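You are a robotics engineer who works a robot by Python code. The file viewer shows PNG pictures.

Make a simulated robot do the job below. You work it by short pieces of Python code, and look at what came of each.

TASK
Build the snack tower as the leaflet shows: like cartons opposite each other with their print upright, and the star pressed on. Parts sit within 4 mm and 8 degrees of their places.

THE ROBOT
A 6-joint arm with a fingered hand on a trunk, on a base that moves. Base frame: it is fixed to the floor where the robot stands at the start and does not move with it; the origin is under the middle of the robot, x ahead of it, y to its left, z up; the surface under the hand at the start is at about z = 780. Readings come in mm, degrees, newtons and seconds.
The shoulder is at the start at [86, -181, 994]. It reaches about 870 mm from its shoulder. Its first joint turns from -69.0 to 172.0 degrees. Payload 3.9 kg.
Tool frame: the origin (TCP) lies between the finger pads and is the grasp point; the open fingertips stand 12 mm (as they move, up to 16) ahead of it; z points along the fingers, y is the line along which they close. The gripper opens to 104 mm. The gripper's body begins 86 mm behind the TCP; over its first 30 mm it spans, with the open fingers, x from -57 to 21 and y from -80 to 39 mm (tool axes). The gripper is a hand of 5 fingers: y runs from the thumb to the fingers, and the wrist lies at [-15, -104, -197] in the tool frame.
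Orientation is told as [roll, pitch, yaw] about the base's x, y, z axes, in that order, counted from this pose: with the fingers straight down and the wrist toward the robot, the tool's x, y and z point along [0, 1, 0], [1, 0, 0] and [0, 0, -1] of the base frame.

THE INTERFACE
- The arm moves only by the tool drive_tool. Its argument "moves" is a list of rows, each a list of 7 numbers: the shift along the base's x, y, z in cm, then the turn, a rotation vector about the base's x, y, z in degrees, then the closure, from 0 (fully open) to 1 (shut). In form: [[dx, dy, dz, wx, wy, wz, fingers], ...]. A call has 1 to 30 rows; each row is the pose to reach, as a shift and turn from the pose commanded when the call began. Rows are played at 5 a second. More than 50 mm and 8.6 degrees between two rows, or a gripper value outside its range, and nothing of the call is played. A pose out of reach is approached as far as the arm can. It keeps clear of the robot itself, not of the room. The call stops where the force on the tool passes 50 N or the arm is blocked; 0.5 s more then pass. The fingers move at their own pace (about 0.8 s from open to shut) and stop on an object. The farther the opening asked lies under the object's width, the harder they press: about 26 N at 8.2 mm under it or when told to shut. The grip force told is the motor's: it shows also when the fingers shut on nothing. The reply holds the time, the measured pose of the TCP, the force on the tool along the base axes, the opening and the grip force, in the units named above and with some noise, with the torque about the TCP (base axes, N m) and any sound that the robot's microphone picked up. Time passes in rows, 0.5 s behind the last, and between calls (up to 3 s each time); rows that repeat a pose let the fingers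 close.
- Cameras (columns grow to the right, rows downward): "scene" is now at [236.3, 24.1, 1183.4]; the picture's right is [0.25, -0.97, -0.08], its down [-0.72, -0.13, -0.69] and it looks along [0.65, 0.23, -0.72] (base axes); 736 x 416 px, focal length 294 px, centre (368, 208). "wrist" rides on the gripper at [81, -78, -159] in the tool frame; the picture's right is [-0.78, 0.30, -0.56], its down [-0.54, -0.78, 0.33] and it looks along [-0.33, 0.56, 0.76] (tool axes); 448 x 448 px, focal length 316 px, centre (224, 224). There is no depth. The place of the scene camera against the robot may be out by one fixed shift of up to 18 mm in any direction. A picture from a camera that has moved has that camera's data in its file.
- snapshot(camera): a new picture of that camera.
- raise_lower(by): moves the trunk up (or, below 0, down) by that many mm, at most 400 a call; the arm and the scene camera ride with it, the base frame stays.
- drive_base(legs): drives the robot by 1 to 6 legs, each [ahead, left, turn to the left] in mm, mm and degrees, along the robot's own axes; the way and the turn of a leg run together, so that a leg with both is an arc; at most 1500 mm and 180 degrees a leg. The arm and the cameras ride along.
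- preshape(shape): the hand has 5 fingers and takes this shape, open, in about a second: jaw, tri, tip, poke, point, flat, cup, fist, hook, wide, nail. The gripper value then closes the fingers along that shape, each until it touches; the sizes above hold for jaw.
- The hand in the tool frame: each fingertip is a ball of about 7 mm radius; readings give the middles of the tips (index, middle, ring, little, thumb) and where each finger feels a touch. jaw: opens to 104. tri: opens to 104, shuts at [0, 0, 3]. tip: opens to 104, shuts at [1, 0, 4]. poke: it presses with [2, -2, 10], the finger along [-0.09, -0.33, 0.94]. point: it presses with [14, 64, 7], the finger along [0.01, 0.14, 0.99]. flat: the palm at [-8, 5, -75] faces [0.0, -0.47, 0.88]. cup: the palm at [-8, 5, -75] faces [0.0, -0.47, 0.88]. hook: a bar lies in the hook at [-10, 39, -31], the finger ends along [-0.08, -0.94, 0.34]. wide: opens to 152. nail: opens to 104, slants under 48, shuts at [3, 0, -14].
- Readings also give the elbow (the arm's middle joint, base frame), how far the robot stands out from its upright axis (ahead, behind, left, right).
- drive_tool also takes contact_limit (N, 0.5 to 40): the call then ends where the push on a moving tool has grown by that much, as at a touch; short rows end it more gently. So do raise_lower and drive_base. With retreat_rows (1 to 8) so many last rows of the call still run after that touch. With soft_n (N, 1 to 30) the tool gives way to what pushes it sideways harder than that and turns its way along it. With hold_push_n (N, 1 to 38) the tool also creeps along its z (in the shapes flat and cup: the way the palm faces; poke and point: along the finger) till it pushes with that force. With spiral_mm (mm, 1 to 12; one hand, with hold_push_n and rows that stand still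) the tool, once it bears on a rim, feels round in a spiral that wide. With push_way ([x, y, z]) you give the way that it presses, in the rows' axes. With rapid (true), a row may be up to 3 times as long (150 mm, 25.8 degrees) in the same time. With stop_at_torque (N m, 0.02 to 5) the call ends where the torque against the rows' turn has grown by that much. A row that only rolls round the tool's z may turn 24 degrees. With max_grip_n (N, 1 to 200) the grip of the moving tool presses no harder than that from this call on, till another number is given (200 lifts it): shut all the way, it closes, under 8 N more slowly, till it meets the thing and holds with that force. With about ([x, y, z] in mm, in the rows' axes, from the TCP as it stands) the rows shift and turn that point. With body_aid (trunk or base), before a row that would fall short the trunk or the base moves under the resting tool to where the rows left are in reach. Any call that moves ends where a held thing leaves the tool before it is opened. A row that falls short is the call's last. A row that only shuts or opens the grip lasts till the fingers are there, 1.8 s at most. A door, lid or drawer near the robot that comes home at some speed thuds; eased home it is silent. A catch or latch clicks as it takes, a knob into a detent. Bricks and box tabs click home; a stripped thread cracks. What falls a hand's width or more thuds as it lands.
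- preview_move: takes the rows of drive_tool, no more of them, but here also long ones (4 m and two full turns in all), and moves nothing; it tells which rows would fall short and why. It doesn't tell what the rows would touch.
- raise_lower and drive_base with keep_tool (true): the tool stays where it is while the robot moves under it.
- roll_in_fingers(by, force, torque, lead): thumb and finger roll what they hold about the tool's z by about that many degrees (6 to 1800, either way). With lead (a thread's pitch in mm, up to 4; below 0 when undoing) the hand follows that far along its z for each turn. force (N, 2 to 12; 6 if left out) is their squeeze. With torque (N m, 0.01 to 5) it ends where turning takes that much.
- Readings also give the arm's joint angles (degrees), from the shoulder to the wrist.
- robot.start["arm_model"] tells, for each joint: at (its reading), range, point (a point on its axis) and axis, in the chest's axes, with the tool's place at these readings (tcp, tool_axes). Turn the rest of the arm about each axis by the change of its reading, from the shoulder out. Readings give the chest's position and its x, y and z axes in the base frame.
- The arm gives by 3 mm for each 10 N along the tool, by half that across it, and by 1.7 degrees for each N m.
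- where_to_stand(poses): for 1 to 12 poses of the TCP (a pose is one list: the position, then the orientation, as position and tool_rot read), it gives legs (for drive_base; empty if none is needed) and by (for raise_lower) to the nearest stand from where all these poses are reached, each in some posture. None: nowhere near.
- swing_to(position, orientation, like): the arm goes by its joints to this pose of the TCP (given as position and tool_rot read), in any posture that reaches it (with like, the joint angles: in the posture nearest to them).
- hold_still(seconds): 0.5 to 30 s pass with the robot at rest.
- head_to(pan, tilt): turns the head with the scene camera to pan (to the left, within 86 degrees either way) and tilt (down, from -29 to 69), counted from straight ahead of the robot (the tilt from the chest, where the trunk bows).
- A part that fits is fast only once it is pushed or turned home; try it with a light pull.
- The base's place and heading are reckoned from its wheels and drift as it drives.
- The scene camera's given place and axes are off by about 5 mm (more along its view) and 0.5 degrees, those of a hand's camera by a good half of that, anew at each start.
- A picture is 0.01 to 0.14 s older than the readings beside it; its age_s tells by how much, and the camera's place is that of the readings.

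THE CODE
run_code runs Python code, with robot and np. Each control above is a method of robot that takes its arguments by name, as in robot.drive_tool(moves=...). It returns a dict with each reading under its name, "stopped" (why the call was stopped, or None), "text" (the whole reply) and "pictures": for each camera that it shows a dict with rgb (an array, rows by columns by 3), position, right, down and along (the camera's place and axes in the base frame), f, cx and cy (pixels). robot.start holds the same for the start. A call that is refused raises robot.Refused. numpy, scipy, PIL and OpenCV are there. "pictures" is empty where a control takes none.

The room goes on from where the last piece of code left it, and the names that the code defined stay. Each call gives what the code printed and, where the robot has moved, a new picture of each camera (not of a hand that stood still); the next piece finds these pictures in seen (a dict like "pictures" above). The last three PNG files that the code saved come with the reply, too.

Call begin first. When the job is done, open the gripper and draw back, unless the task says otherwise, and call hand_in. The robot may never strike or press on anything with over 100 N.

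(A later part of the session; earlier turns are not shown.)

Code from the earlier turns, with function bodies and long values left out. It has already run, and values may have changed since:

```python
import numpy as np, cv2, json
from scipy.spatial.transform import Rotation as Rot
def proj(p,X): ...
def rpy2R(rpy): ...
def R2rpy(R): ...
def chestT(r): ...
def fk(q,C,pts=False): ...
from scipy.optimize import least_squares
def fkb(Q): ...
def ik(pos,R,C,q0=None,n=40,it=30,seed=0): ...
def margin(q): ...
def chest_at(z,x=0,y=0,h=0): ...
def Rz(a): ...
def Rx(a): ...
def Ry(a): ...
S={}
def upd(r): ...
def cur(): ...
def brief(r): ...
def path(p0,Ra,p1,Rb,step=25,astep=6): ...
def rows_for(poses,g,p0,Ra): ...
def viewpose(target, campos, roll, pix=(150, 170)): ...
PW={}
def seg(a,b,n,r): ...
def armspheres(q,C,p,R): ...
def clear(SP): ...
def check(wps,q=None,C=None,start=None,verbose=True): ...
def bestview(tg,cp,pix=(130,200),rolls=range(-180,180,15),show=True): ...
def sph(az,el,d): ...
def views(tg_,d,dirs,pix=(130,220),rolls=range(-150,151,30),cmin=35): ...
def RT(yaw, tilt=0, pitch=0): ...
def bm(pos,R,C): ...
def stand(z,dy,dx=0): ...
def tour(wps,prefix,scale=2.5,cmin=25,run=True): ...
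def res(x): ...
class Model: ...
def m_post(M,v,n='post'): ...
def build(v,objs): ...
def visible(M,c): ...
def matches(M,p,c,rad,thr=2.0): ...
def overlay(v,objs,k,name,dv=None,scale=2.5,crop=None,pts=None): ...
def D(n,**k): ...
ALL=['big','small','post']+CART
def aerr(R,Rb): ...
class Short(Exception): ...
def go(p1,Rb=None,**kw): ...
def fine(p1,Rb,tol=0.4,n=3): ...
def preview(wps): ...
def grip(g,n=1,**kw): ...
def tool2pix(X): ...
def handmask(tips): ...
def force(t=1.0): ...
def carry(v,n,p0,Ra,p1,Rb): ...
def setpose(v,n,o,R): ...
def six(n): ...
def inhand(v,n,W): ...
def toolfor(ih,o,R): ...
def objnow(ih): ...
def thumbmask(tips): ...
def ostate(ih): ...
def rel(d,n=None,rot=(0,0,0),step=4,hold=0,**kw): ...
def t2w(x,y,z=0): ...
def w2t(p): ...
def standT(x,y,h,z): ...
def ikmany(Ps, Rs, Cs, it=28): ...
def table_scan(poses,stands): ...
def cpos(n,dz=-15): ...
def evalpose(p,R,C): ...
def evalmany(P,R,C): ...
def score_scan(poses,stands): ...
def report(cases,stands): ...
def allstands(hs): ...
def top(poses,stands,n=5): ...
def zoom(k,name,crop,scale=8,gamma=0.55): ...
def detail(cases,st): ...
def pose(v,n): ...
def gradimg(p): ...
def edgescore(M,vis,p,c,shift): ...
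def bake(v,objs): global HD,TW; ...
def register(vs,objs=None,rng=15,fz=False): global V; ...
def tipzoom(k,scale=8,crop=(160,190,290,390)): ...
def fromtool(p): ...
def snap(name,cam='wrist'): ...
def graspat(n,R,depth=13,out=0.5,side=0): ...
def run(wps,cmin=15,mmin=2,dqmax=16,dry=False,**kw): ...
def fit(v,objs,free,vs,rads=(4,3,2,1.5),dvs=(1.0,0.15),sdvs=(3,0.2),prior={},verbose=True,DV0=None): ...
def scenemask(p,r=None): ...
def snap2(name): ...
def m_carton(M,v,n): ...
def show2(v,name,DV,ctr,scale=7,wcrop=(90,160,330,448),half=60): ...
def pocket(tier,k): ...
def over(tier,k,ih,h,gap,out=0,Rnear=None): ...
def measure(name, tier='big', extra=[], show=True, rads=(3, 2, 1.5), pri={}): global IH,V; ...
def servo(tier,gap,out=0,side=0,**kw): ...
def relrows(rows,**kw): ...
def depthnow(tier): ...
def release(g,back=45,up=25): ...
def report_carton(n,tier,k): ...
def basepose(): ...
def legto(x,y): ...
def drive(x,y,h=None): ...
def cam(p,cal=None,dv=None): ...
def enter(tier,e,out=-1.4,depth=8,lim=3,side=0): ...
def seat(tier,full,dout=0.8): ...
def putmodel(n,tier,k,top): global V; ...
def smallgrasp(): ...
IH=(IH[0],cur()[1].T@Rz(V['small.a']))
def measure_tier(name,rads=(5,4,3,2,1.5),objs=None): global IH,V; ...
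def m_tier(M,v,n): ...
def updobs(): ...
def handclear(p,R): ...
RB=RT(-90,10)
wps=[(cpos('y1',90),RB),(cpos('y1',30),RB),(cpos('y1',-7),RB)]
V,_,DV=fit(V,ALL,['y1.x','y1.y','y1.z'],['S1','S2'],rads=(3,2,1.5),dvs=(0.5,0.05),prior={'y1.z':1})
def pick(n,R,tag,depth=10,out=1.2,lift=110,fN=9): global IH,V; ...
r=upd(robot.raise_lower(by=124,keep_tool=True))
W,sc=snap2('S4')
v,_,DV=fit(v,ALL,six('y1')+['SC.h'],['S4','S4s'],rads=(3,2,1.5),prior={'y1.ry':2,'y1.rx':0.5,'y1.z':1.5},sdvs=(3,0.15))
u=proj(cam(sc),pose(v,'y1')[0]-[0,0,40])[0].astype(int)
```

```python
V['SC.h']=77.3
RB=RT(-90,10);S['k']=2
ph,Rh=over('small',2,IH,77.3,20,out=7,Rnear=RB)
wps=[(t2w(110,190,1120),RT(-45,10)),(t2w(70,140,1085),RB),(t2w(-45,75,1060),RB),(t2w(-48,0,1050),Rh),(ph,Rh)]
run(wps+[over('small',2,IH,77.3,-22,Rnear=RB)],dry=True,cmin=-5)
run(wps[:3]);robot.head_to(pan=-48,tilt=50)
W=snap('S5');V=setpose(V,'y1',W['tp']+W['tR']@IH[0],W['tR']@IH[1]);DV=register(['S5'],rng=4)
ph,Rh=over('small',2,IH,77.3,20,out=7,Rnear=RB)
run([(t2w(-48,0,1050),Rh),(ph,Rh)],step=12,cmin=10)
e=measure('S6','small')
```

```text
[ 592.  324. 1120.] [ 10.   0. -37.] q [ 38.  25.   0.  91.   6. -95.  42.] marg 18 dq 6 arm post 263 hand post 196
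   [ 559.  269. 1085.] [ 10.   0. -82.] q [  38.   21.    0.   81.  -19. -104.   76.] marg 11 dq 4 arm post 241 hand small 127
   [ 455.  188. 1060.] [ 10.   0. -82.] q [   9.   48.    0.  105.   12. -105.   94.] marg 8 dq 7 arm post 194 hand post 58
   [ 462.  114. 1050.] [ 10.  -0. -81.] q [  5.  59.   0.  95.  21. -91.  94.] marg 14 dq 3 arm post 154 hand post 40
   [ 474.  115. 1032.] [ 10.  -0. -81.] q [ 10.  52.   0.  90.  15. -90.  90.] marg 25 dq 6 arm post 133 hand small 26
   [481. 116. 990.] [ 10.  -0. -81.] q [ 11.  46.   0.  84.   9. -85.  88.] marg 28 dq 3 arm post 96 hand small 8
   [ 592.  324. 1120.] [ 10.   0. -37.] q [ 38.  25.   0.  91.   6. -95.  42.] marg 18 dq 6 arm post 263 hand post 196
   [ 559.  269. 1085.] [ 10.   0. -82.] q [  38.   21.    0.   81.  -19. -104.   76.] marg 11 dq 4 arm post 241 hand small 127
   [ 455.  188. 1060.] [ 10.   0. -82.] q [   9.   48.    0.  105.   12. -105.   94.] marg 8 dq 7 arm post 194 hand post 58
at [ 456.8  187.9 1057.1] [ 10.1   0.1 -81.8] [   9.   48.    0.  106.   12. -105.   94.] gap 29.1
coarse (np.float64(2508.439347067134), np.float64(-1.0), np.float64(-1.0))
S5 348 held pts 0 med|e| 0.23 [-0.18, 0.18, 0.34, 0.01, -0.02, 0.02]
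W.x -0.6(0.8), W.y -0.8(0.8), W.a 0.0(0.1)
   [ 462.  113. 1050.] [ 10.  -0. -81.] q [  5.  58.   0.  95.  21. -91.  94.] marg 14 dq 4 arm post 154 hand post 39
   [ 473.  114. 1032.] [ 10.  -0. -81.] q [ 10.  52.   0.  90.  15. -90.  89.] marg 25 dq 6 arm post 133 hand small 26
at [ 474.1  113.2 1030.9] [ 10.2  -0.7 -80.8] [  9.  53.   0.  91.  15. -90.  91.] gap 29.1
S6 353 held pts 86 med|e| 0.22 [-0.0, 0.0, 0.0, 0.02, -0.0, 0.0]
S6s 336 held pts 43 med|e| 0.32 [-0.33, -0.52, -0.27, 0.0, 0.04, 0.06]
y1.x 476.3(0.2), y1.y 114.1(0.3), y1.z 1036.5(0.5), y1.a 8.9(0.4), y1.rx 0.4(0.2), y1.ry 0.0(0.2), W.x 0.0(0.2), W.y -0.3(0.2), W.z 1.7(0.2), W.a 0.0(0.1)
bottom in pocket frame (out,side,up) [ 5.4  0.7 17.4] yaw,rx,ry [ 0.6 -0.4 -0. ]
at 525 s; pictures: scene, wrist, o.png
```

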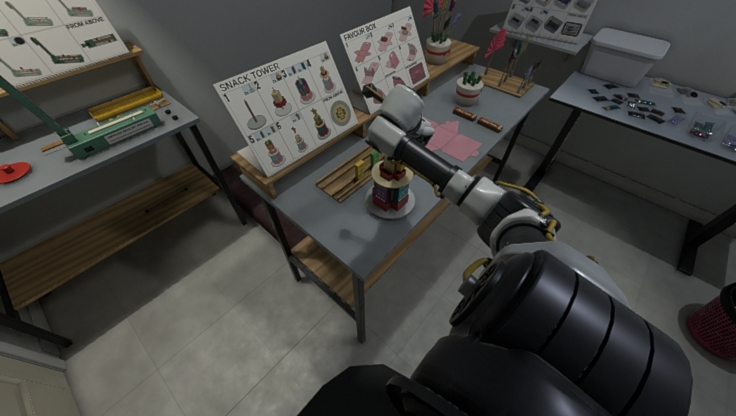

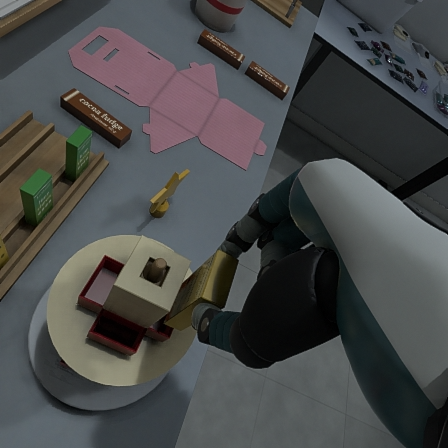

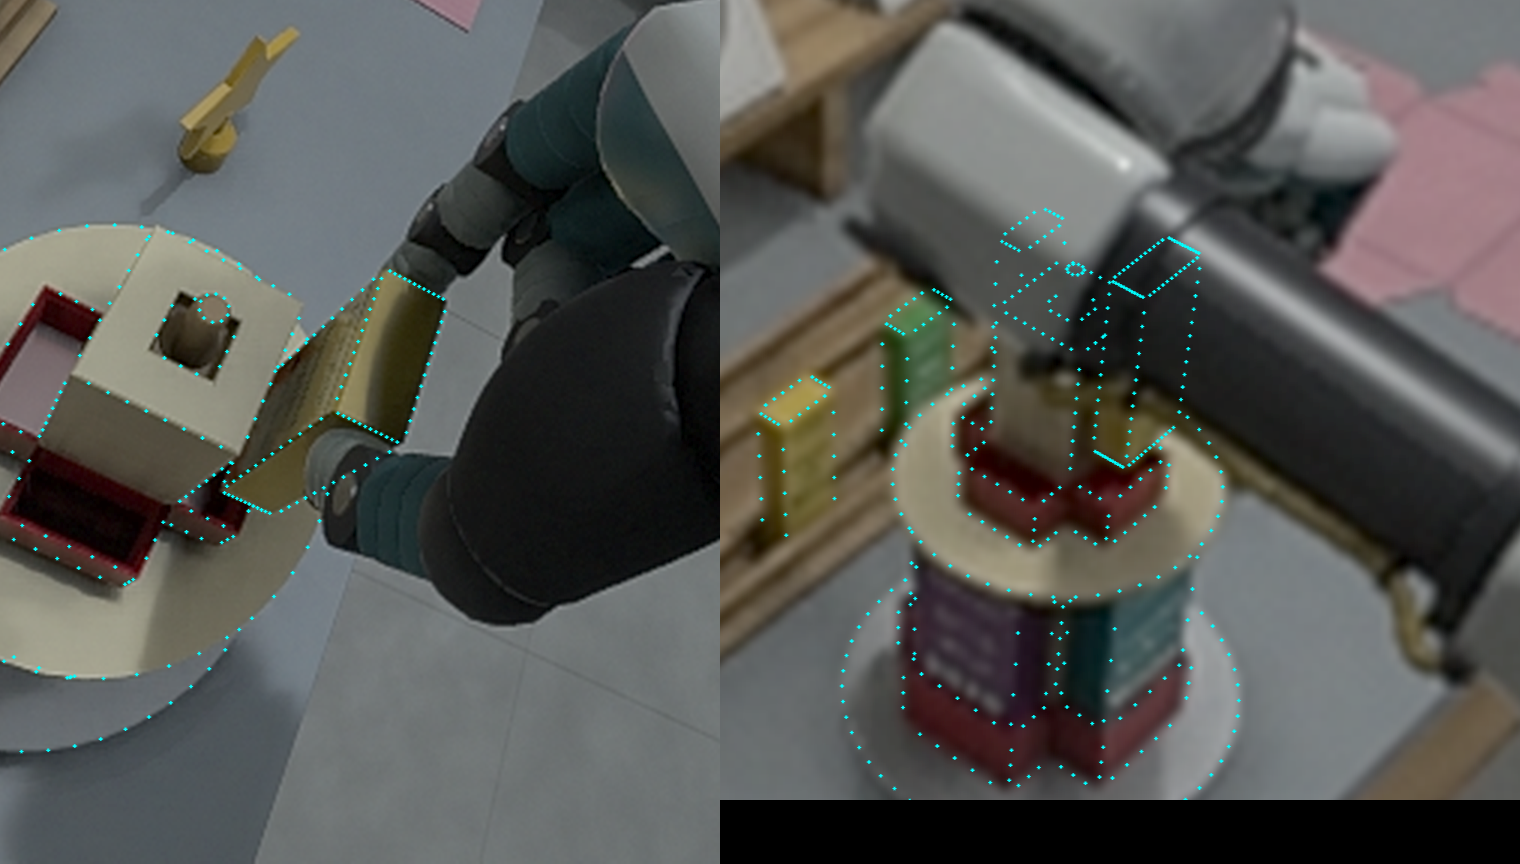

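```python
EX=['small.x','small.y','small.a'];PR={'small.x':0.7,'small.y':0.7,'small.a':0.7}
servo('small',5,out=-0.2)
e=measure('S7','small',extra=EX,pri=PR,show=False)
if abs(e[1])>1.5 or abs(e[0])>2:
    servo('small',4,out=-0.2);e=measure('S7','small',extra=EX,pri=PR,show=False)
r=enter('small',e,out=-1.0,depth=6,lim=2.5)
e=measure('S8','small',extra=EX,pri=PR)
```

```text
moved [  5.4   2.  -12.4] None F [-0.2  0.1 -0.2]
S7 339 held pts 68 med|e| 0.25 [0.0, 0.0, -0.0, 0.02, -0.02, 0.01]
S7s 301 held pts 35 med|e| 0.33 [-1.03, 0.09, 0.68, -0.01, 0.04, 0.03]
y1.x 481.8(0.2), y1.y 114.3(0.3), y1.z 1024.1(0.5), y1.a 7.2(0.5), y1.rx 0.6(0.2), y1.ry -1.3(0.4), W.x 0.4(0.3), W.y 0.4(0.3), W.z -0.8(0.2), W.a -0.1(0.1), small.x 508.8(0.2), small.y 119.9(0.2), small.a 7.8(0.2)
bottom in pocket frame (out,side,up) [-1.3  1.5  5.7] yaw,rx,ry [-0.5 -0.6  1.3]
moved [ 0.2  2.3 -1.7] None F [-0.1  0.1 -0.5]
S7 360 held pts 77 med|e| 0.22 [-0.0, -0.0, 0.0, 0.03, -0.0, 0.0]
S7s 283 held pts 27 med|e| 0.34 [-0.14, 0.82, 0.72, -0.01, -0.02, 0.09]
y1.x 481.7(0.2), y1.y 118.9(0.3), y1.z 1023.0(0.5), y1.a 8.2(0.4), y1.rx -0.2(0.2), y1.ry 0.3(0.3), W.x -0.3(0.3), W.y 0.8(0.3), W.z 0.0(0.2), W.a -0.1(0.1), small.x 509.1(0.2), small.y 120.3(0.2), small.a 7.6(0.2)
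bottom in pocket frame (out,side,up) [ 0.2 -1.1  4.6] yaw,rx,ry [ 0.7  0.2 -0.3]
enter None [-0.2 -0.1 -0.1] [0.02, -0.01, -0.03] [ 1.5  1.2 -5.2]
S8 337 held pts 53 med|e| 0.21 [-0.0, -0.0, -0.0, 0.02, -0.0, 0.01]
S8s 253 held pts 7 med|e| 0.36 [0.81, -0.22, 0.35, -0.05, -0.01, 0.04]
y1.x 481.5(0.2), y1.y 115.9(0.4), y1.z 1013.4(0.6), y1.a 8.4(0.5), y1.rx -0.3(0.4), y1.ry 0.6(0.5), W.x -0.6(0.3), W.y -1.3(0.3), W.z -0.2(0.2), W.a 0.1(0.1), small.x 508.9(0.2), small.y 121.0(0.1), small.a 7.3(0.2)
bottom in pocket frame (out,side,up) [ 0.3  0.8 -4.7] yaw,rx,ry [ 0.9  0.3 -0.6]
at 533 s; pictures: scene, wrist, o.png
```

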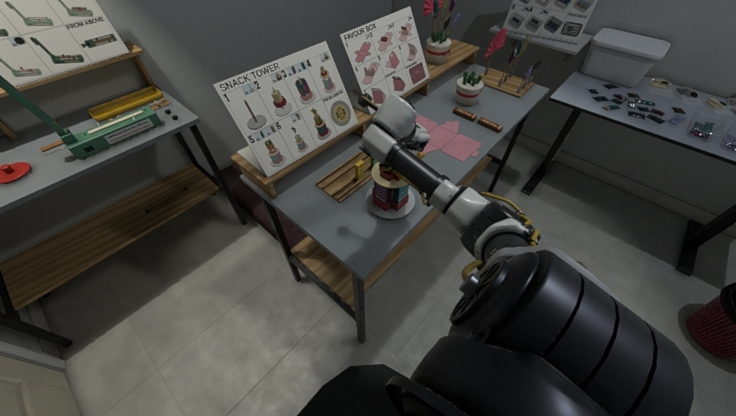

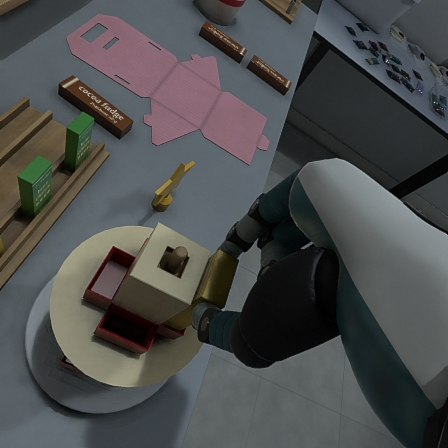

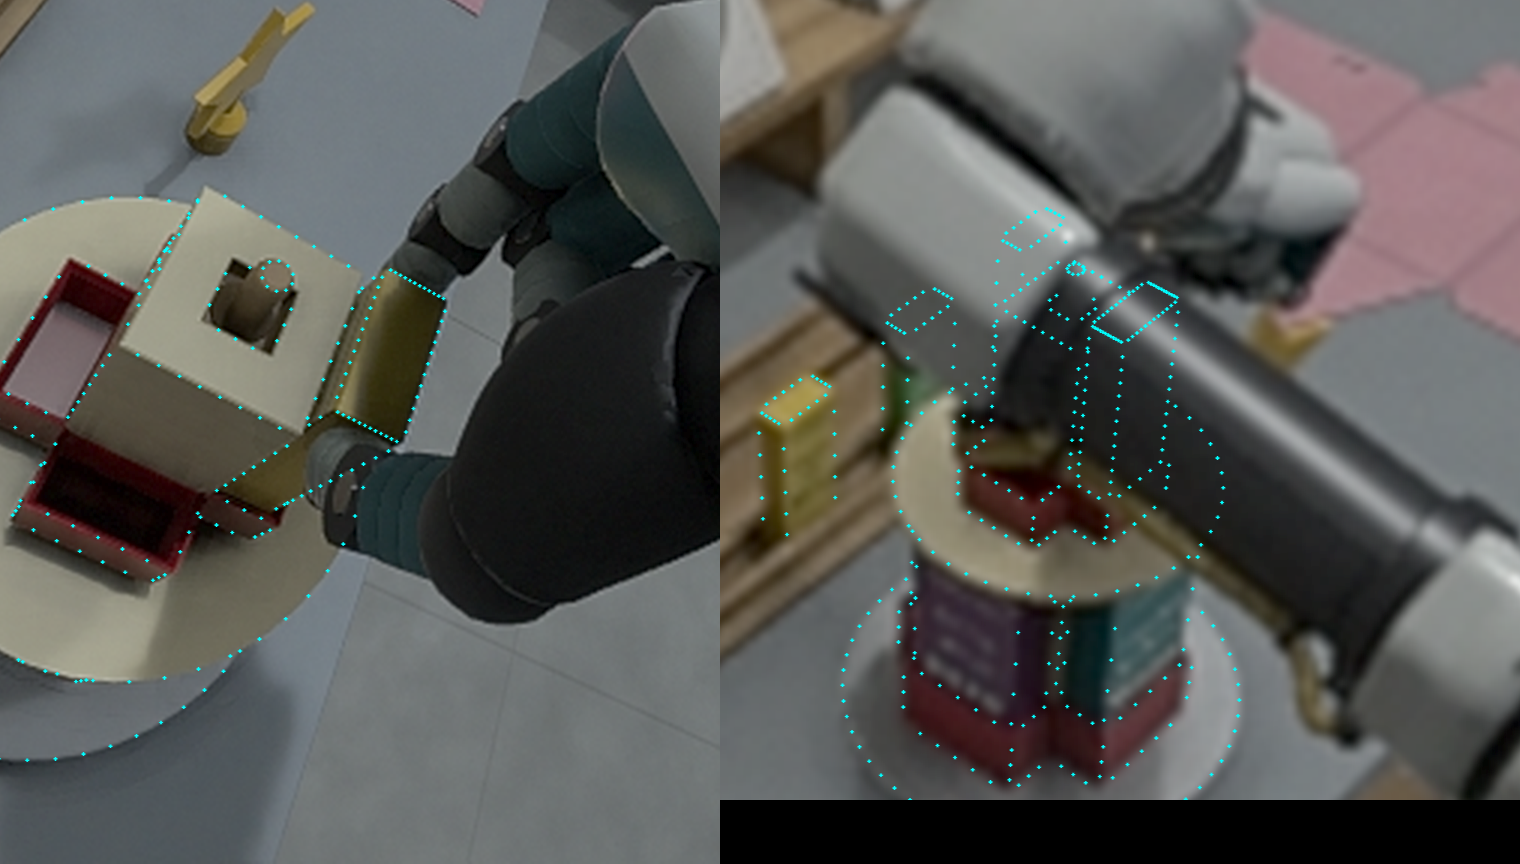

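```python
d,F=seat('small',23,dout=0.2)
e=measure('S9','small',extra=EX,pri=PR)
```

```text
seat stopped in row 9: the force on the tool changed by as much as was asked; the commanded pose now lies on the row's line, as far along as the tool got [ 0.1 -0.5  1.2] [ -0.3   0.7 -20.8]
S9 310 held pts 36 med|e| 0.24 [-0.0, 0.0, 0.0, 0.0, -0.01, -0.0]
S9s 218 held pts 6 med|e| 0.32 [0.13, -0.6, -0.11, 0.02, -0.01, 0.06]
y1.x 482.6(0.3), y1.y 117.4(0.4), y1.z 997.5(0.7), y1.a 8.7(0.6), y1.rx -0.3(0.5), y1.ry -0.5(1.2), W.x 1.1(0.2), W.y 0.5(0.2), W.z 1.3(0.2), W.a -0.0(0.1), small.x 508.2(0.1), small.y 119.8(0.1), small.a 7.0(0.2)
bottom in pocket frame (out,side,up) [ -1.3  -0.  -22. ] yaw,rx,ry [1.7 0.3 0.5]
at 536 s; pictures: scene, wrist, o.png
```

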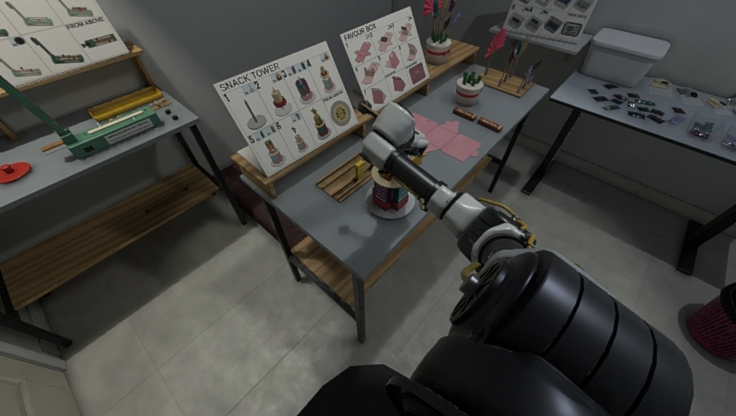

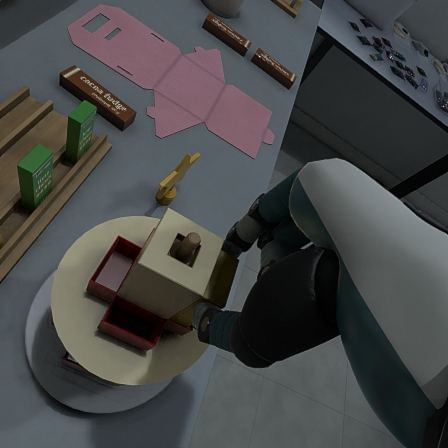

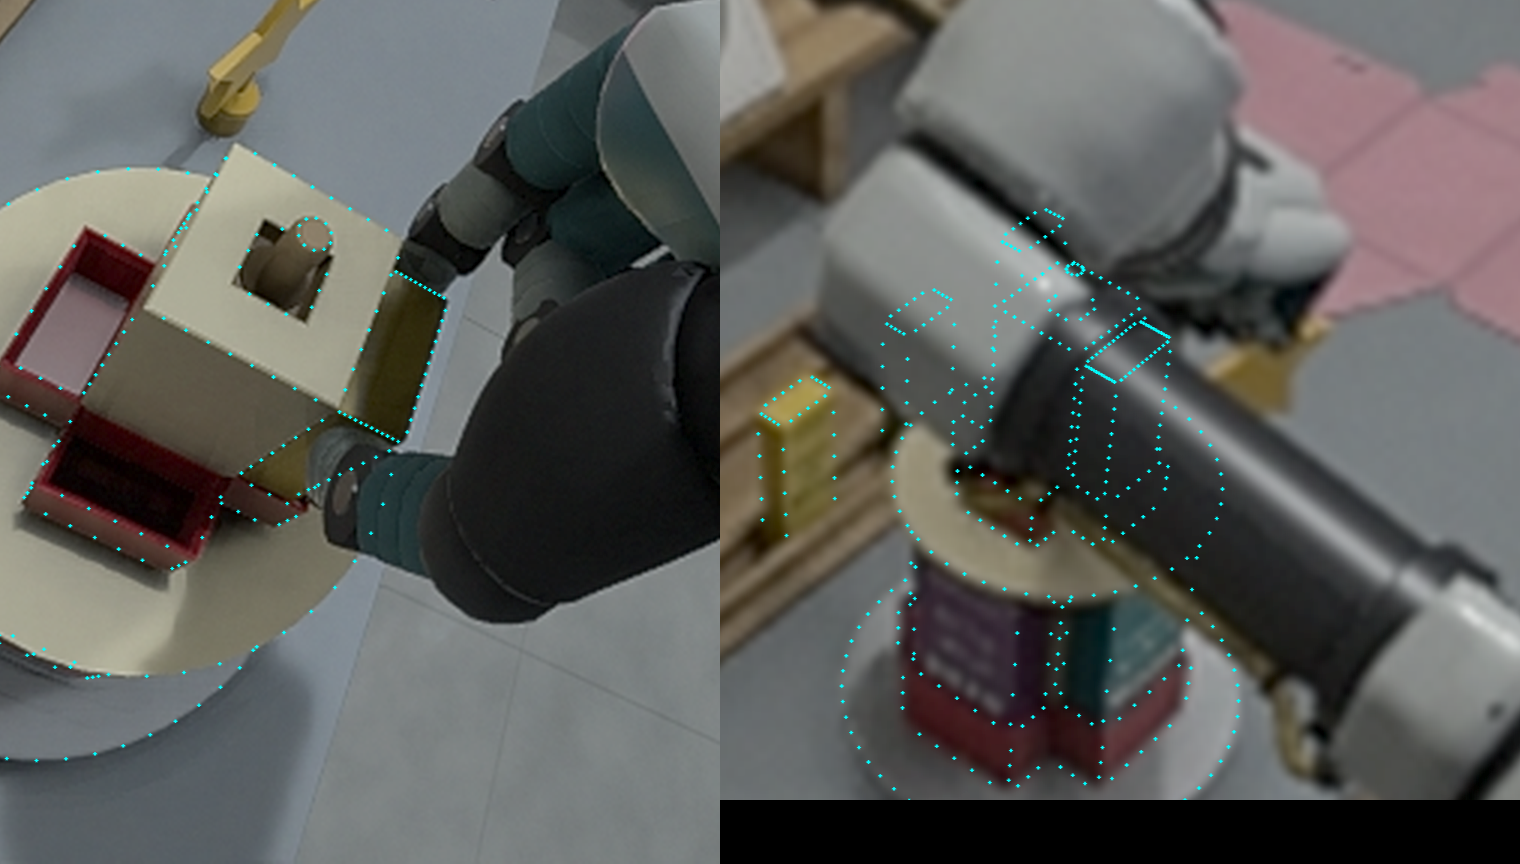

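```python
release(0.57,back=40,up=15)
putmodel('y1','small',2,55.8)
W=snap('S10');DV=register(['S10'],rng=0,fz=True)
V,_,DV=fit(V,ALL,['y1.x','y1.y','y1.z']+EX,['S10'],rads=(3,2,1.5),dvs=(0.3,0.05),prior={'y1.z':1.5,**PR})
report_carton('y1','small',2);overlay(V,ALL,'S10','w.png',DV['S10'],scale=2)
run([(t2w(-30,40,1075),RT(-90,10)),(t2w(70,100,1110),RT(-70,10)),(t2w(90,170,1140),RT(0,10))])
drive(-475,620);drive(-475,-65,47)
robot.head_to(pan=-35,tilt=52)
W=snap('T0');DV=register(['T0'],rng=15);print(w2t(cur()[0]))
overlay(V,ALL,'T0','w1.png',DV['T0'],scale=2)
```

```text
grip None gap 44.8 gf 0.1 F [0.4, 0.3, 0.2] tips [[0.2, 28.6, 4.4], [-9.5, -3.7, -47.2], [-25.1, -7.4, -54.4], [-35.8, -7.2, -62.9], [0.4, -29.9, 2.5]] []
go: None p [ 474.9  115.9 1044.8] err [ 0.6  0.5 -0.7] rot [  8.7  -1.5 -81.1] aerr [-0.1 -0.   0. ] F [-0.6, 0.3, 0.2] gap 44.8 0.1 q [ 11.  52.   0.  92.  14. -93.  88.]
coarse (-1, 0, 0)
S10 299 held pts 0 med|e| 0.22 [0.02, -0.02, -0.04, 0.06, -0.03, 0.05]
W.x 0.2(0.7), W.y -0.3(0.7), W.a -0.0(0.1), W.z -0.2(0.7)
S10 296 held pts 0 med|e| 0.21 [-0.12, -0.14, -0.0, 0.04, -0.02, 0.03]
y1.x 482.5(0.3), y1.y 116.7(0.6), y1.z 997.6(1.3), small.x 509.6(0.1), small.y 120.0(0.1), small.a 7.2(0.2)
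y1 top (out,side,up from rim) [-0.2 -0.1 55.7] yaw,rx,ry [-0.2  0.   0. ]
   [ 475.  155. 1075.] [ 10.   0. -82.] q [  15.   50.    0.   97.   13. -101.   89.] marg 14 dq 4 arm post 164 hand post 36
   [ 565.  228. 1110.] [ 10.   0. -62.] q [ 35.  33.   0.  86.   1. -97.  61.] marg 14 dq 7 arm post 190 hand post 54
   [ 575.  300. 1140.] [10.  0.  8.] q [ 39.  43.   0.  87.  51. -90.   4.] marg 19 dq 6 arm post 226 hand post 132
at [ 574.9  301.7 1139.3] [10.  0.  8.] [ 38.  44.   0.  89.  51. -90.   6.] gap 44.9
None (array([-478.4,  620.2]), np.float64(0.5220085857460735)) [595.0, 313.0, 284.0, 539.0] [555.4, 302.1, 1141.5]
None (array([-468.1,  -68.2]), np.float64(0.8220085857460742)) [596.0, 313.0, 284.0, 539.0] [662.3, -375.7, 1139.7]
None (array([-470.7,  -67.4]), np.float64(47.02200858574607)) [596.0, 321.0, 284.0, 539.0] [736.6, 169.5, 1139.6]
coarse (np.float64(286.7135596445094), np.float64(-1.5), np.float64(6.0))
T0 39 held pts 0 med|e| 0.19 [-0.06, 0.06, 0.11, -0.01, 0.01, 0.03]
W.x -1.0(1.1), W.y 3.1(1.2), W.a 0.8(0.3)
[ 232.5   12.  1139.5]
at 559 s; pictures: scene, wrist, w.png, w1.png
```

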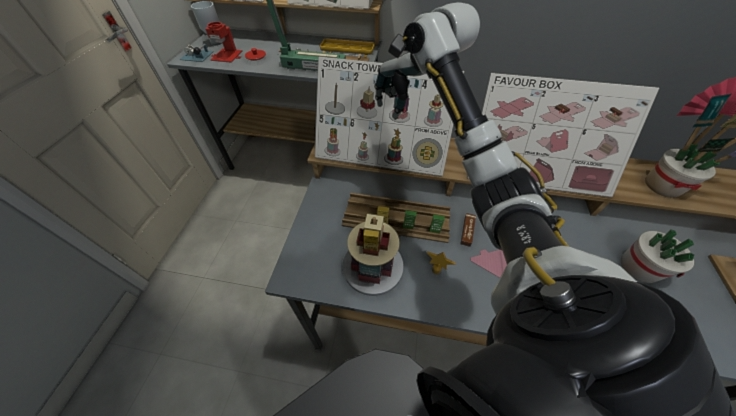

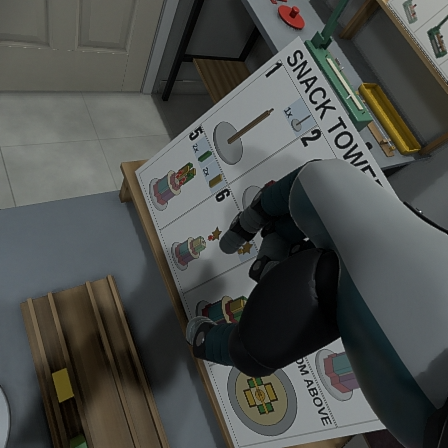

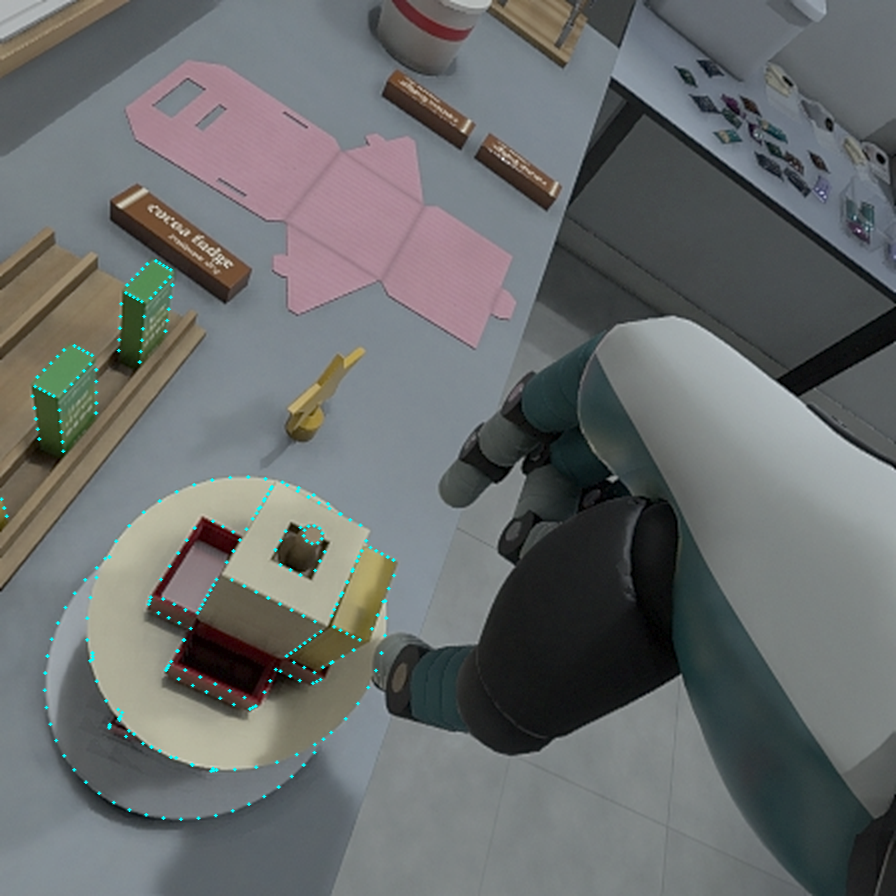

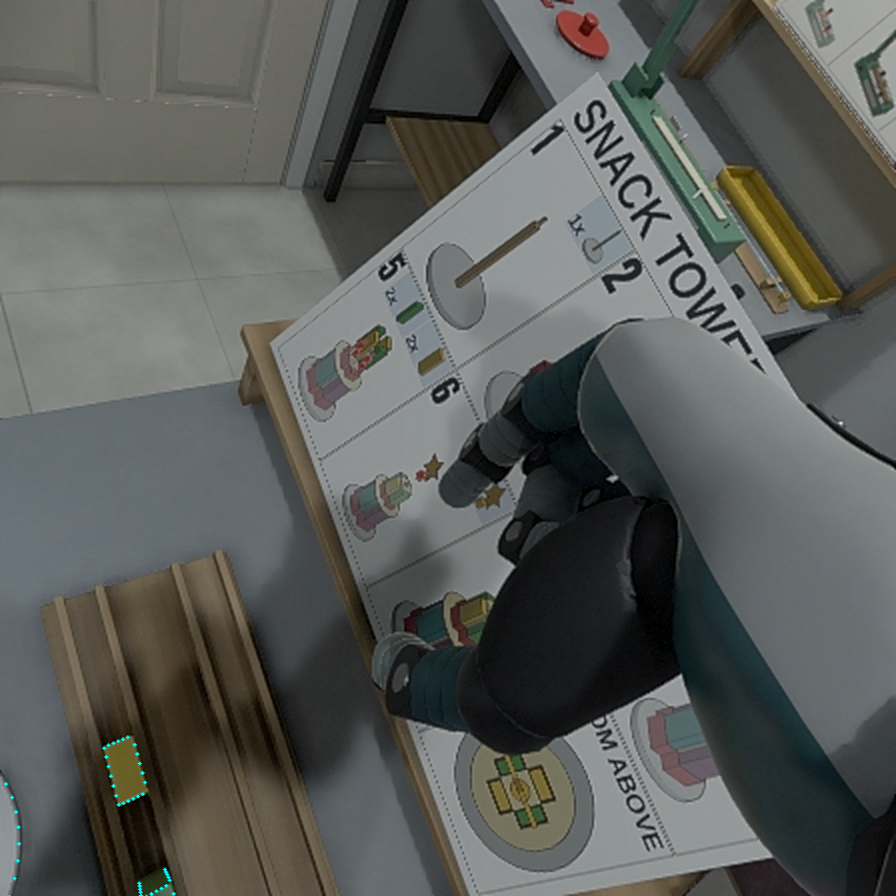

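```python
RC=RT(90,10)
wps=[(t2w(160,-5,1060),RT(75,10)),(cpos('y2',110),RC),(cpos('y2',30),RC),(cpos('y2',-7),RC)]
run(wps,dry=True)
run(wps[:2]);W=snap('T1');DV=register(['T1'],rng=6);DV=register(['T1'],rng=0)
RC=RT(90,10)
run([(cpos('y2',30),RC)],step=12);W=snap('T2')
DV=register(['T1','T2'],rng=3)
V,_,DV=fit(V,ALL,['y2.x','y2.y','y2.z'],['T1','T2'],rads=(3,2,1.5),dvs=(0.5,0.05),prior={'y2.z':1})
overlay(V,ALL,'T2','w.png',DV['T2'])
```

```text
[ 668.  142. 1060.] [10.  0. 84.] q [ 23.  51.   0.  93.  75. -84. -19.] marg 27 dq 6 arm post 200 hand small 135
   [652. 141. 980.] [10.  0. 99.] q [ 23.  43.   0.  82.  74. -88. -41.] marg 27 dq 6 arm small 163 hand big 91
   [652. 141. 900.] [10.  0. 99.] q [ 23.  36.   0.  71.  69. -83. -52.] marg 28 dq 4 arm small 126 hand big 72
   [652. 141. 863.] [10.  0. 99.] q [ 25.  34.   0.  63.  67. -80. -58.] marg 33 dq 4 arm small 109 hand table 70
   [ 668.  142. 1060.] [10.  0. 84.] q [ 23.  51.   0.  93.  75. -84. -19.] marg 27 dq 6 arm post 200 hand small 135
   [652. 141. 980.] [10.  0. 99.] q [ 23.  43.   0.  82.  74. -88. -41.] marg 27 dq 6 arm small 163 hand big 91
at [652.7 141.8 978.7] [10.   0.  98.9] [ 23.  43.   0.  83.  74. -88. -41.] gap 44.9
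coarse (np.float64(1286.5552731247276), np.float64(0.0), np.float64(0.0))
T1 190 held pts 0 med|e| 0.25 [0.51, -0.52, -0.99, -0.02, -0.06, 0.03]
W.x 0.1(0.8), W.y -0.8(0.8), W.a 0.3(0.1)
coarse (-1, 0, 0)
T1 190 held pts 0 med|e| 0.26 [0.5, -0.52, -0.98, -0.02, -0.06, 0.02]
W.x -0.0(0.8), W.y -0.0(0.8), W.a 0.0(0.1)
   [651. 141. 900.] [10.  0. 99.] q [ 23.  36.   0.  70.  69. -83. -52.] marg 28 dq 4 arm small 126 hand big 72
at [651.4 140.7 899.3] [10.1  0.4 99.5] [ 23.  37.   0.  72.  69. -83. -52.] gap 44.9
coarse (np.float64(2355.622963703912), np.float64(0.0), np.float64(0.0))
T1 190 held pts 0 med|e| 0.26 [0.7, -0.48, -0.9, -0.03, -0.05, 0.03]
T2 159 held pts 0 med|e| 0.28 [0.23, -0.48, -0.93, -0.01, -0.04, -0.0]
W.x 0.3(0.5), W.y 0.1(0.6), W.a -0.0(0.1)
T1 190 held pts 0 med|e| 0.24 [0.49, -0.4, -0.8, -0.02, -0.02, 0.03]
T2 159 held pts 0 med|e| 0.31 [0.05, -0.35, -0.79, -0.01, -0.02, 0.01]
y2.x 651.6(0.2), y2.y 140.5(0.3), y2.z 869.5(0.8)
at 565 s; pictures: scene, wrist, w.png
```

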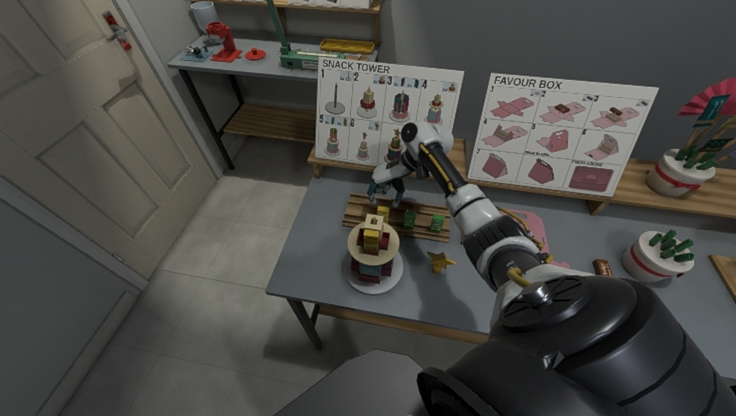

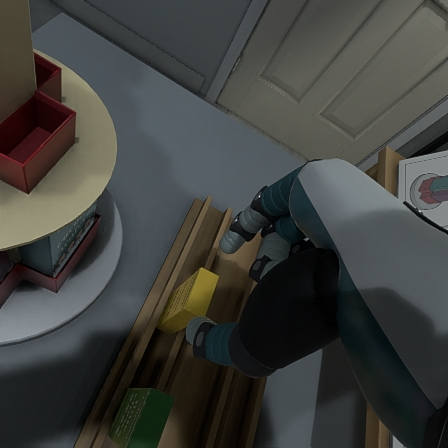

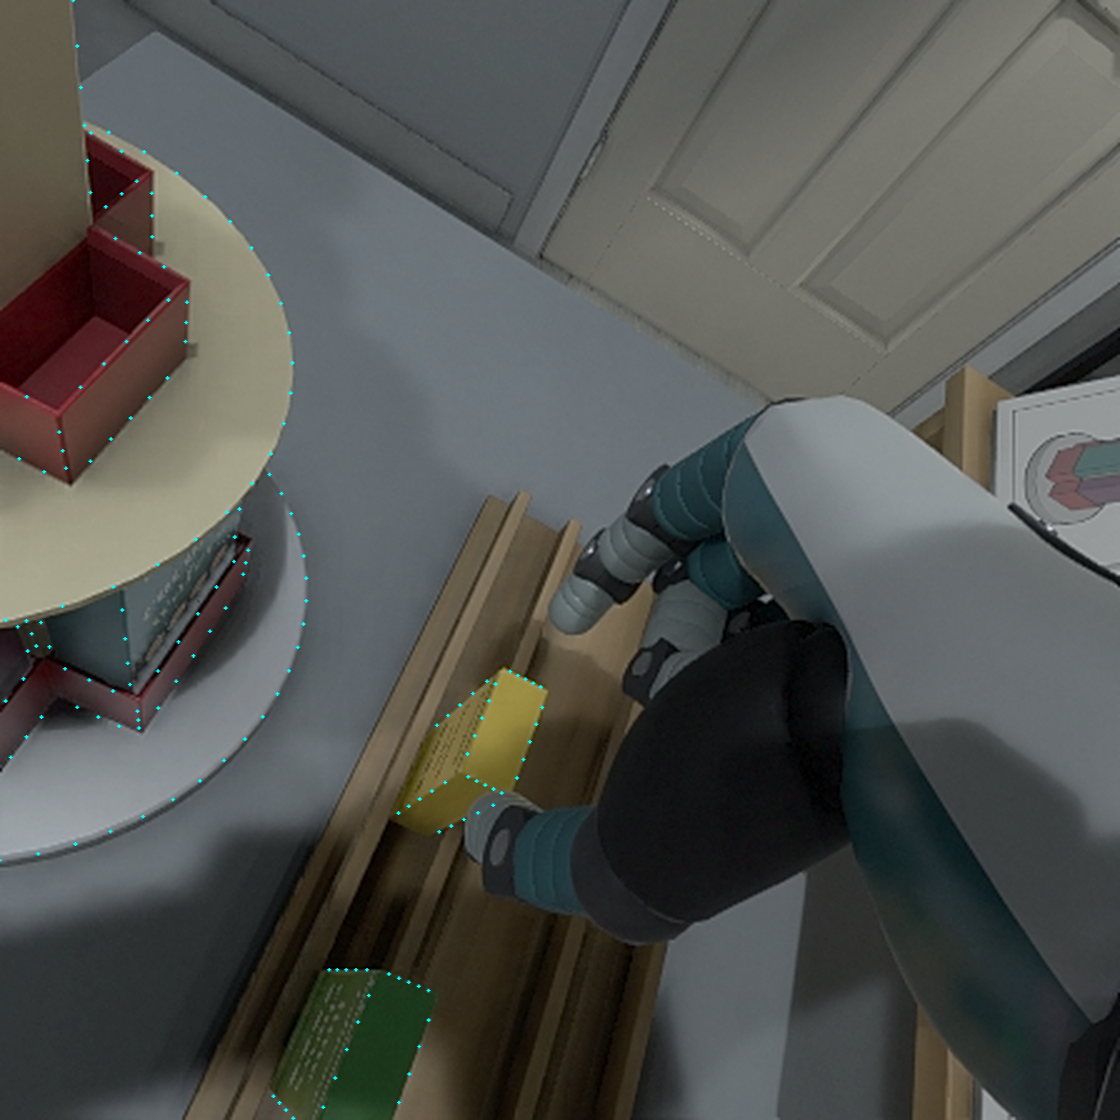

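```python
import inspect
print(cur(), S['g'], basepose())
```

```text
(array([651.9, 140.5, 899.2]), array([[-1. , -0.2, -0.2],
       [-0.2,  1. , -0. ],
       [ 0.2, -0. , -1. ]])) 0.57 (array([-471.6,  -61.2]), np.float64(45.965286817510744))
at 565 s; pictures: none, as the robot has not moved
```

```python
pick('y2',RT(90,10),'T3',out=-1.2)
```

```text
wanted shift [-0.1  0.7 -0.2] [ 0.   0.7 -0.2]
grip None gap 26.2 gf 9.2 F [0.5, -0.3, 0.5] tips [[0.0, 18.7, 4.5], [-8.7, -2.8, -56.3], [-25.2, -7.8, -63.0], [-36.2, -6.9, -67.0], [0.1, -23.6, 3.4]] ['touch: [[-0.1, 14.8, 4.4], -, -, -, [-0.4, -16.7, 3.0]]']
T3b 83 held pts 83 med|e| 0.27 [-0.0, 0.0, 0.0, 0.0, 0.0, 0.0]
y2.x 652.0(0.2), y2.y 139.9(0.4), y2.z 869.0(0.7), y2.a 7.6(0.5), y2.rx -0.7(0.2), y2.ry 0.2(0.2)
[-0.2 -0.1  0. ]
[ 0.5  0.3 -0.1]
T3c 70 held pts 70 med|e| 0.29 [-0.0, 0.0, 0.0, -0.0, -0.0, -0.0]
y2.x 652.3(0.2), y2.y 140.0(0.5), y2.z 980.9(0.8), y2.a 7.6(0.5), y2.rx -0.4(0.3), y2.ry 0.6(0.2)
in hand [ 2.7 -0.4 -6.9] ([651.5, 140.4, 980.4], [7.6, -0.3, 0.7]) tips in carton frame [[  0.4  19.3 -11.4]
 [  2.2 -22.1 -10.2]]
at 575 s; pictures: scene, wrist, w1.png
```

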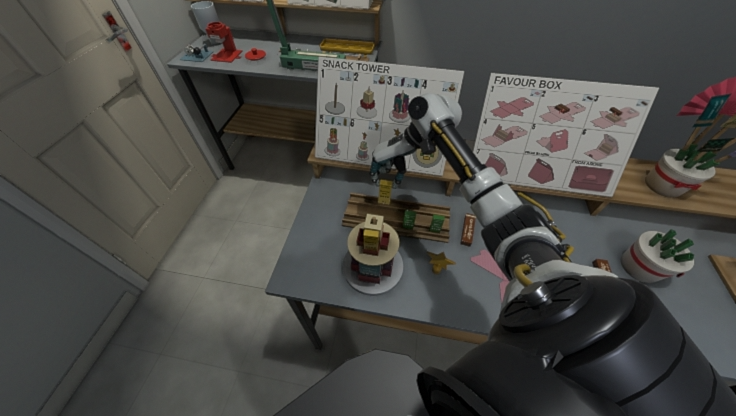

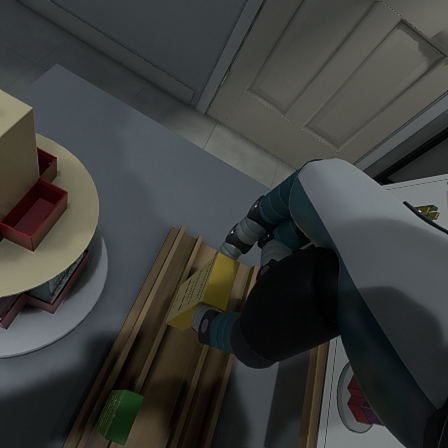

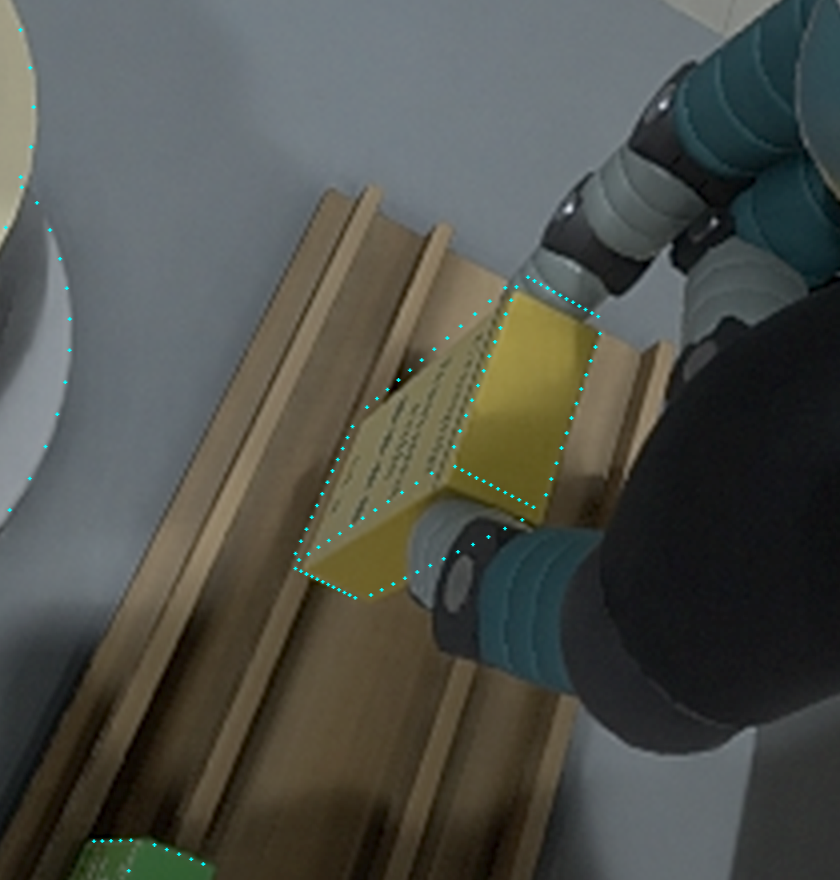

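```python
W=PW['T3c'];n='y2'
res=[]
for dy in(-1.5,-3):
  for drx in (-2,0,2):
    v=dict(V);o,R=pose(v,n);v=setpose(v,n,o+R@[0,dy,0],R@Rot.from_euler('x',drx,degrees=True).as_matrix())
    v,_,DV=fit(v,[n],six(n),['T3c'],rads=(3,2,1.5),dvs=None,prior={n+'.ry':1.5,n+'.rx':2,n+'.z':2},verbose=False)
    M=build(v,[n]);c=cam(W);sc=edgescore(M,visible(M,c),W,c,[0,0,0]);ih=inhand(v,n,W)
    tips=np.array(W['tips'])[[0,4]]
    print(dy,drx,sc,ih[0],ostate(ih),((tips-ih[0])@ih[1]).ravel());res.append((sc,v))
vb=max(res,key=lambda x:x[0])[1]
overlay(vb,[n],'T3c','w1.png',scale=7,crop=(150,230,260,345));
```

```text
-1.5 -2 564.0379061700107 [ 3.  -3.6 -8.1] ([651.9, 137.2, 981.6], [8.6, -1.4, 0.8]) [  0.9  22.7 -12.2   2.  -18.7 -11.7]
-1.5 0 597.8962315837096 [ 2.5 -3.5 -7.1] ([652.3, 137.4, 980.6], [10.5, 2.0, 0.8]) [  1.2  21.8 -12.5   1.  -19.5  -9.5]
-1.5 2 588.3071981774192 [ 2.7 -3.7 -7.4] ([652.1, 137.2, 981.0], [10.3, 2.1, 0.7]) [  1.3  22.  -12.9   1.2 -19.3  -9.9]
-3 -2 559.673600123329 [ 3.4 -3.9 -8.7] ([651.7, 136.9, 982.3], [8.5, -2.2, 0.7]) [  1.1  23.2 -12.6   2.3 -18.2 -12.6]
-3 0 569.5575169775738 [ 2.  -2.8 -6.4] ([652.4, 138.1, 979.8], [9.5, 0.2, 0.9]) [  0.6  21.6 -11.    1.  -19.9  -9.4]
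-3 2 598.4089579561288 [ 2.6 -3.7 -7.4] ([652.2, 137.2, 980.9], [10.4, 2.1, 0.7]) [  1.3  22.  -12.8   1.1 -19.4  -9.8]
at 575 s; pictures: w1.png
```

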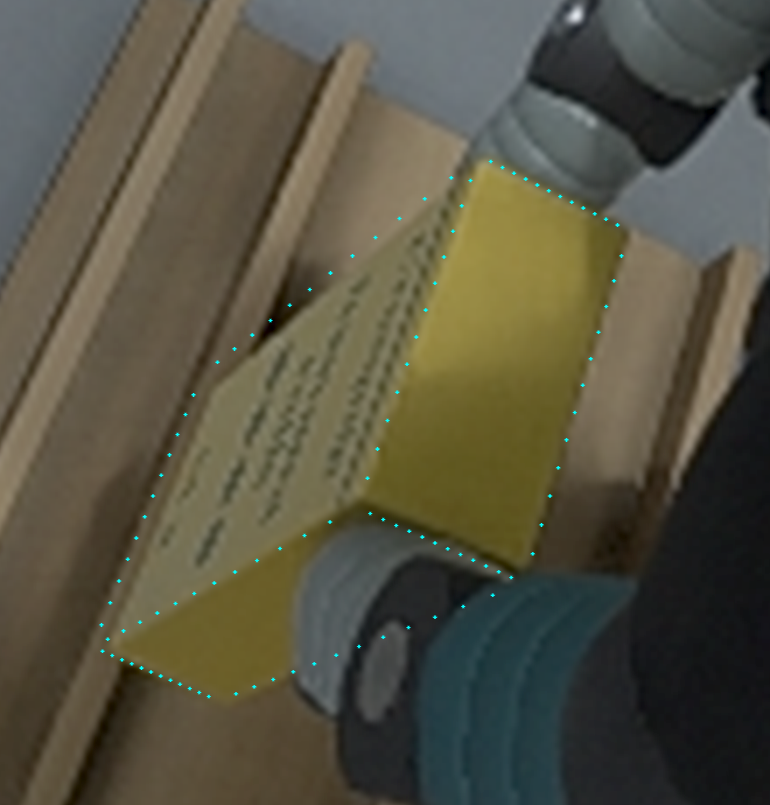

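```python
print({k:round(V[k],2) for k in V if k.startswith('SC')})
uv=np.array([(483,158),(625,228),(526,572),(361,498),(211,388),(110,650),(222,703)])/7+[150,230]
t,w,h=14.8/2,31.8/2,77.3
Pc=np.array([(-t,w,0),(t,w,0),(t,-w,0),(-t,-w,0),(-t,w,-h),(-t,-w,-h),(t,-w,-h)])
c=cam(W);o0,R0=pose(V,'y2')
def rs(x):
    R=R0@Rot.from_rotvec(np.radians(x[3:])).as_matrix();return (proj(c,o0+x[:3]+Pc@R.T)-uv).ravel()
o=least_squares(rs,np.zeros(6));print(o.x,o.fun)
R=R0@Rot.from_rotvec(np.radians(o.x[3:])).as_matrix();v=setpose(V,'y2',o0+o.x[:3],R);ih=inhand(v,'y2',W);print(ih[0],ostate(ih),((tips-ih[0])@ih[1]).ravel())
v,_,DV=fit(v,[n],six(n),['T3c'],rads=(1.5,1.5),dvs=None,prior={n+'.ry':1.5,n+'.rx':2,n+'.z':2})
ih=inhand(v,'y2',W);print(ih[0],ostate(ih),((tips-ih[0])@ih[1]).ravel())
overlay(v,[n],'T3c','w1.png',scale=7,crop=(150,230,260,345));
```

```text
{'SC.t': 14.8, 'SC.w': 31.8, 'SC.h': 77.3}
[ 1.6 -0.5 -3.9  1.4 -0.6  2.4] [-0.4 -0.   0.2  0.5 -0.1 -0.1  0.2 -0.2 -0.  -0.4 -0.8  0.1  0.8  0.1]
[ 0.6 -1.2 -3.3] ([653.3, 141.9, 969.8], [105.5, 8.7, 169.4]) [ -0.4  19.8  -8.   -0.3 -21.6  -5.7]
T3c 87 held pts 87 med|e| 0.11 [-0.0, 0.0, 0.0, -0.0, -0.0, 0.0]
y2.x 653.7(0.2), y2.y 139.0(0.6), y2.z 978.0(0.9), y2.a 9.7(0.4), y2.rx 1.2(0.3), y2.ry -0.3(0.2)
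[ 1.  -1.7 -4.3] ([653.5, 142.4, 968.7], [105.7, 8.5, 169.1]) [ -0.3  20.3  -9.1   0.1 -21.1  -6.7]
at 575 s; pictures: w1.png
```

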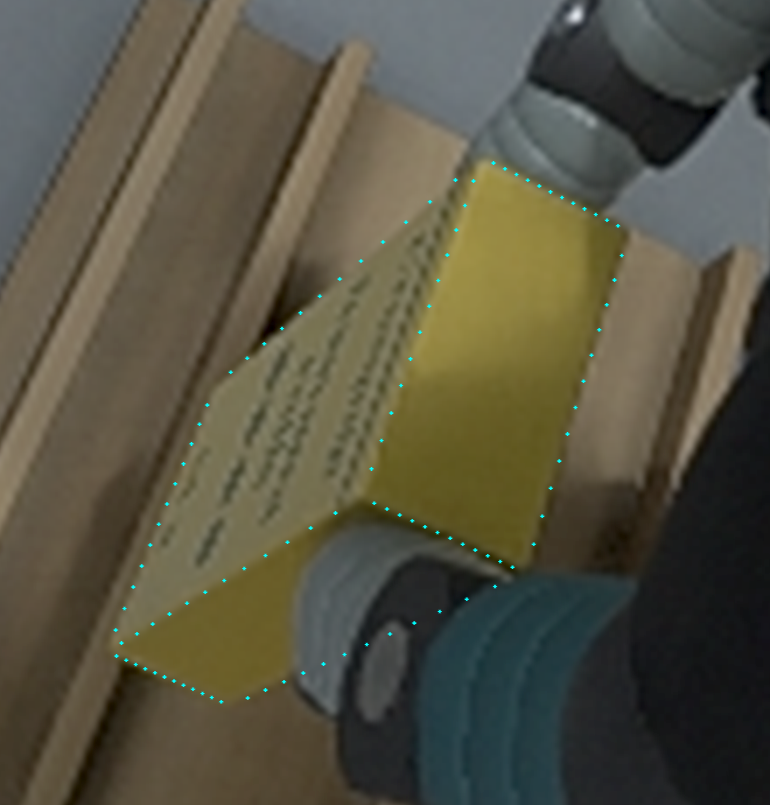

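```python
import types
def usedglobals():
    U={}
    for k_,f_ in list(globals().items()):
        if isinstance(f_,types.FunctionType):
            def names(co):
                s=set()
                import dis
                for ins in dis.get_instructions(co):
                    if ins.opname=='LOAD_GLOBAL': s.add(ins.argval)
                for cc in co.co_consts:
                    if isinstance(cc,types.CodeType): s|=names(cc)
                return s
            for nm in names(f_.__code__): U.setdefault(nm,[]).append(k_)
    return U
U=usedglobals()
for nm in ['t','w','h','c','Pc','o0','R0','rs','o','R','v','uv','ih','tips','W','n','res','M','sc','vb','DV','f','dy','drx']:
    if nm in U: print(nm,U[nm])
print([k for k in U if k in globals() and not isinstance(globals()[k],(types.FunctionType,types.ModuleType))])
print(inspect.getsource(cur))
```

```text
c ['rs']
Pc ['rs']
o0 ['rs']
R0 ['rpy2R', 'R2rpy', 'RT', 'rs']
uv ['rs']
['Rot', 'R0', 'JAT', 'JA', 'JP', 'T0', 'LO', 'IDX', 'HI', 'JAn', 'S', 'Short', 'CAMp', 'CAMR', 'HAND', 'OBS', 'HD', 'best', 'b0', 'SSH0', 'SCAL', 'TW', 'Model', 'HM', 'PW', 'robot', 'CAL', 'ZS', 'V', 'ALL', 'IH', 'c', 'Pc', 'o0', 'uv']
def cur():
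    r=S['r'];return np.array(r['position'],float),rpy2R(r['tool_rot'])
at 575 s; pictures: none, as the robot has not moved
```

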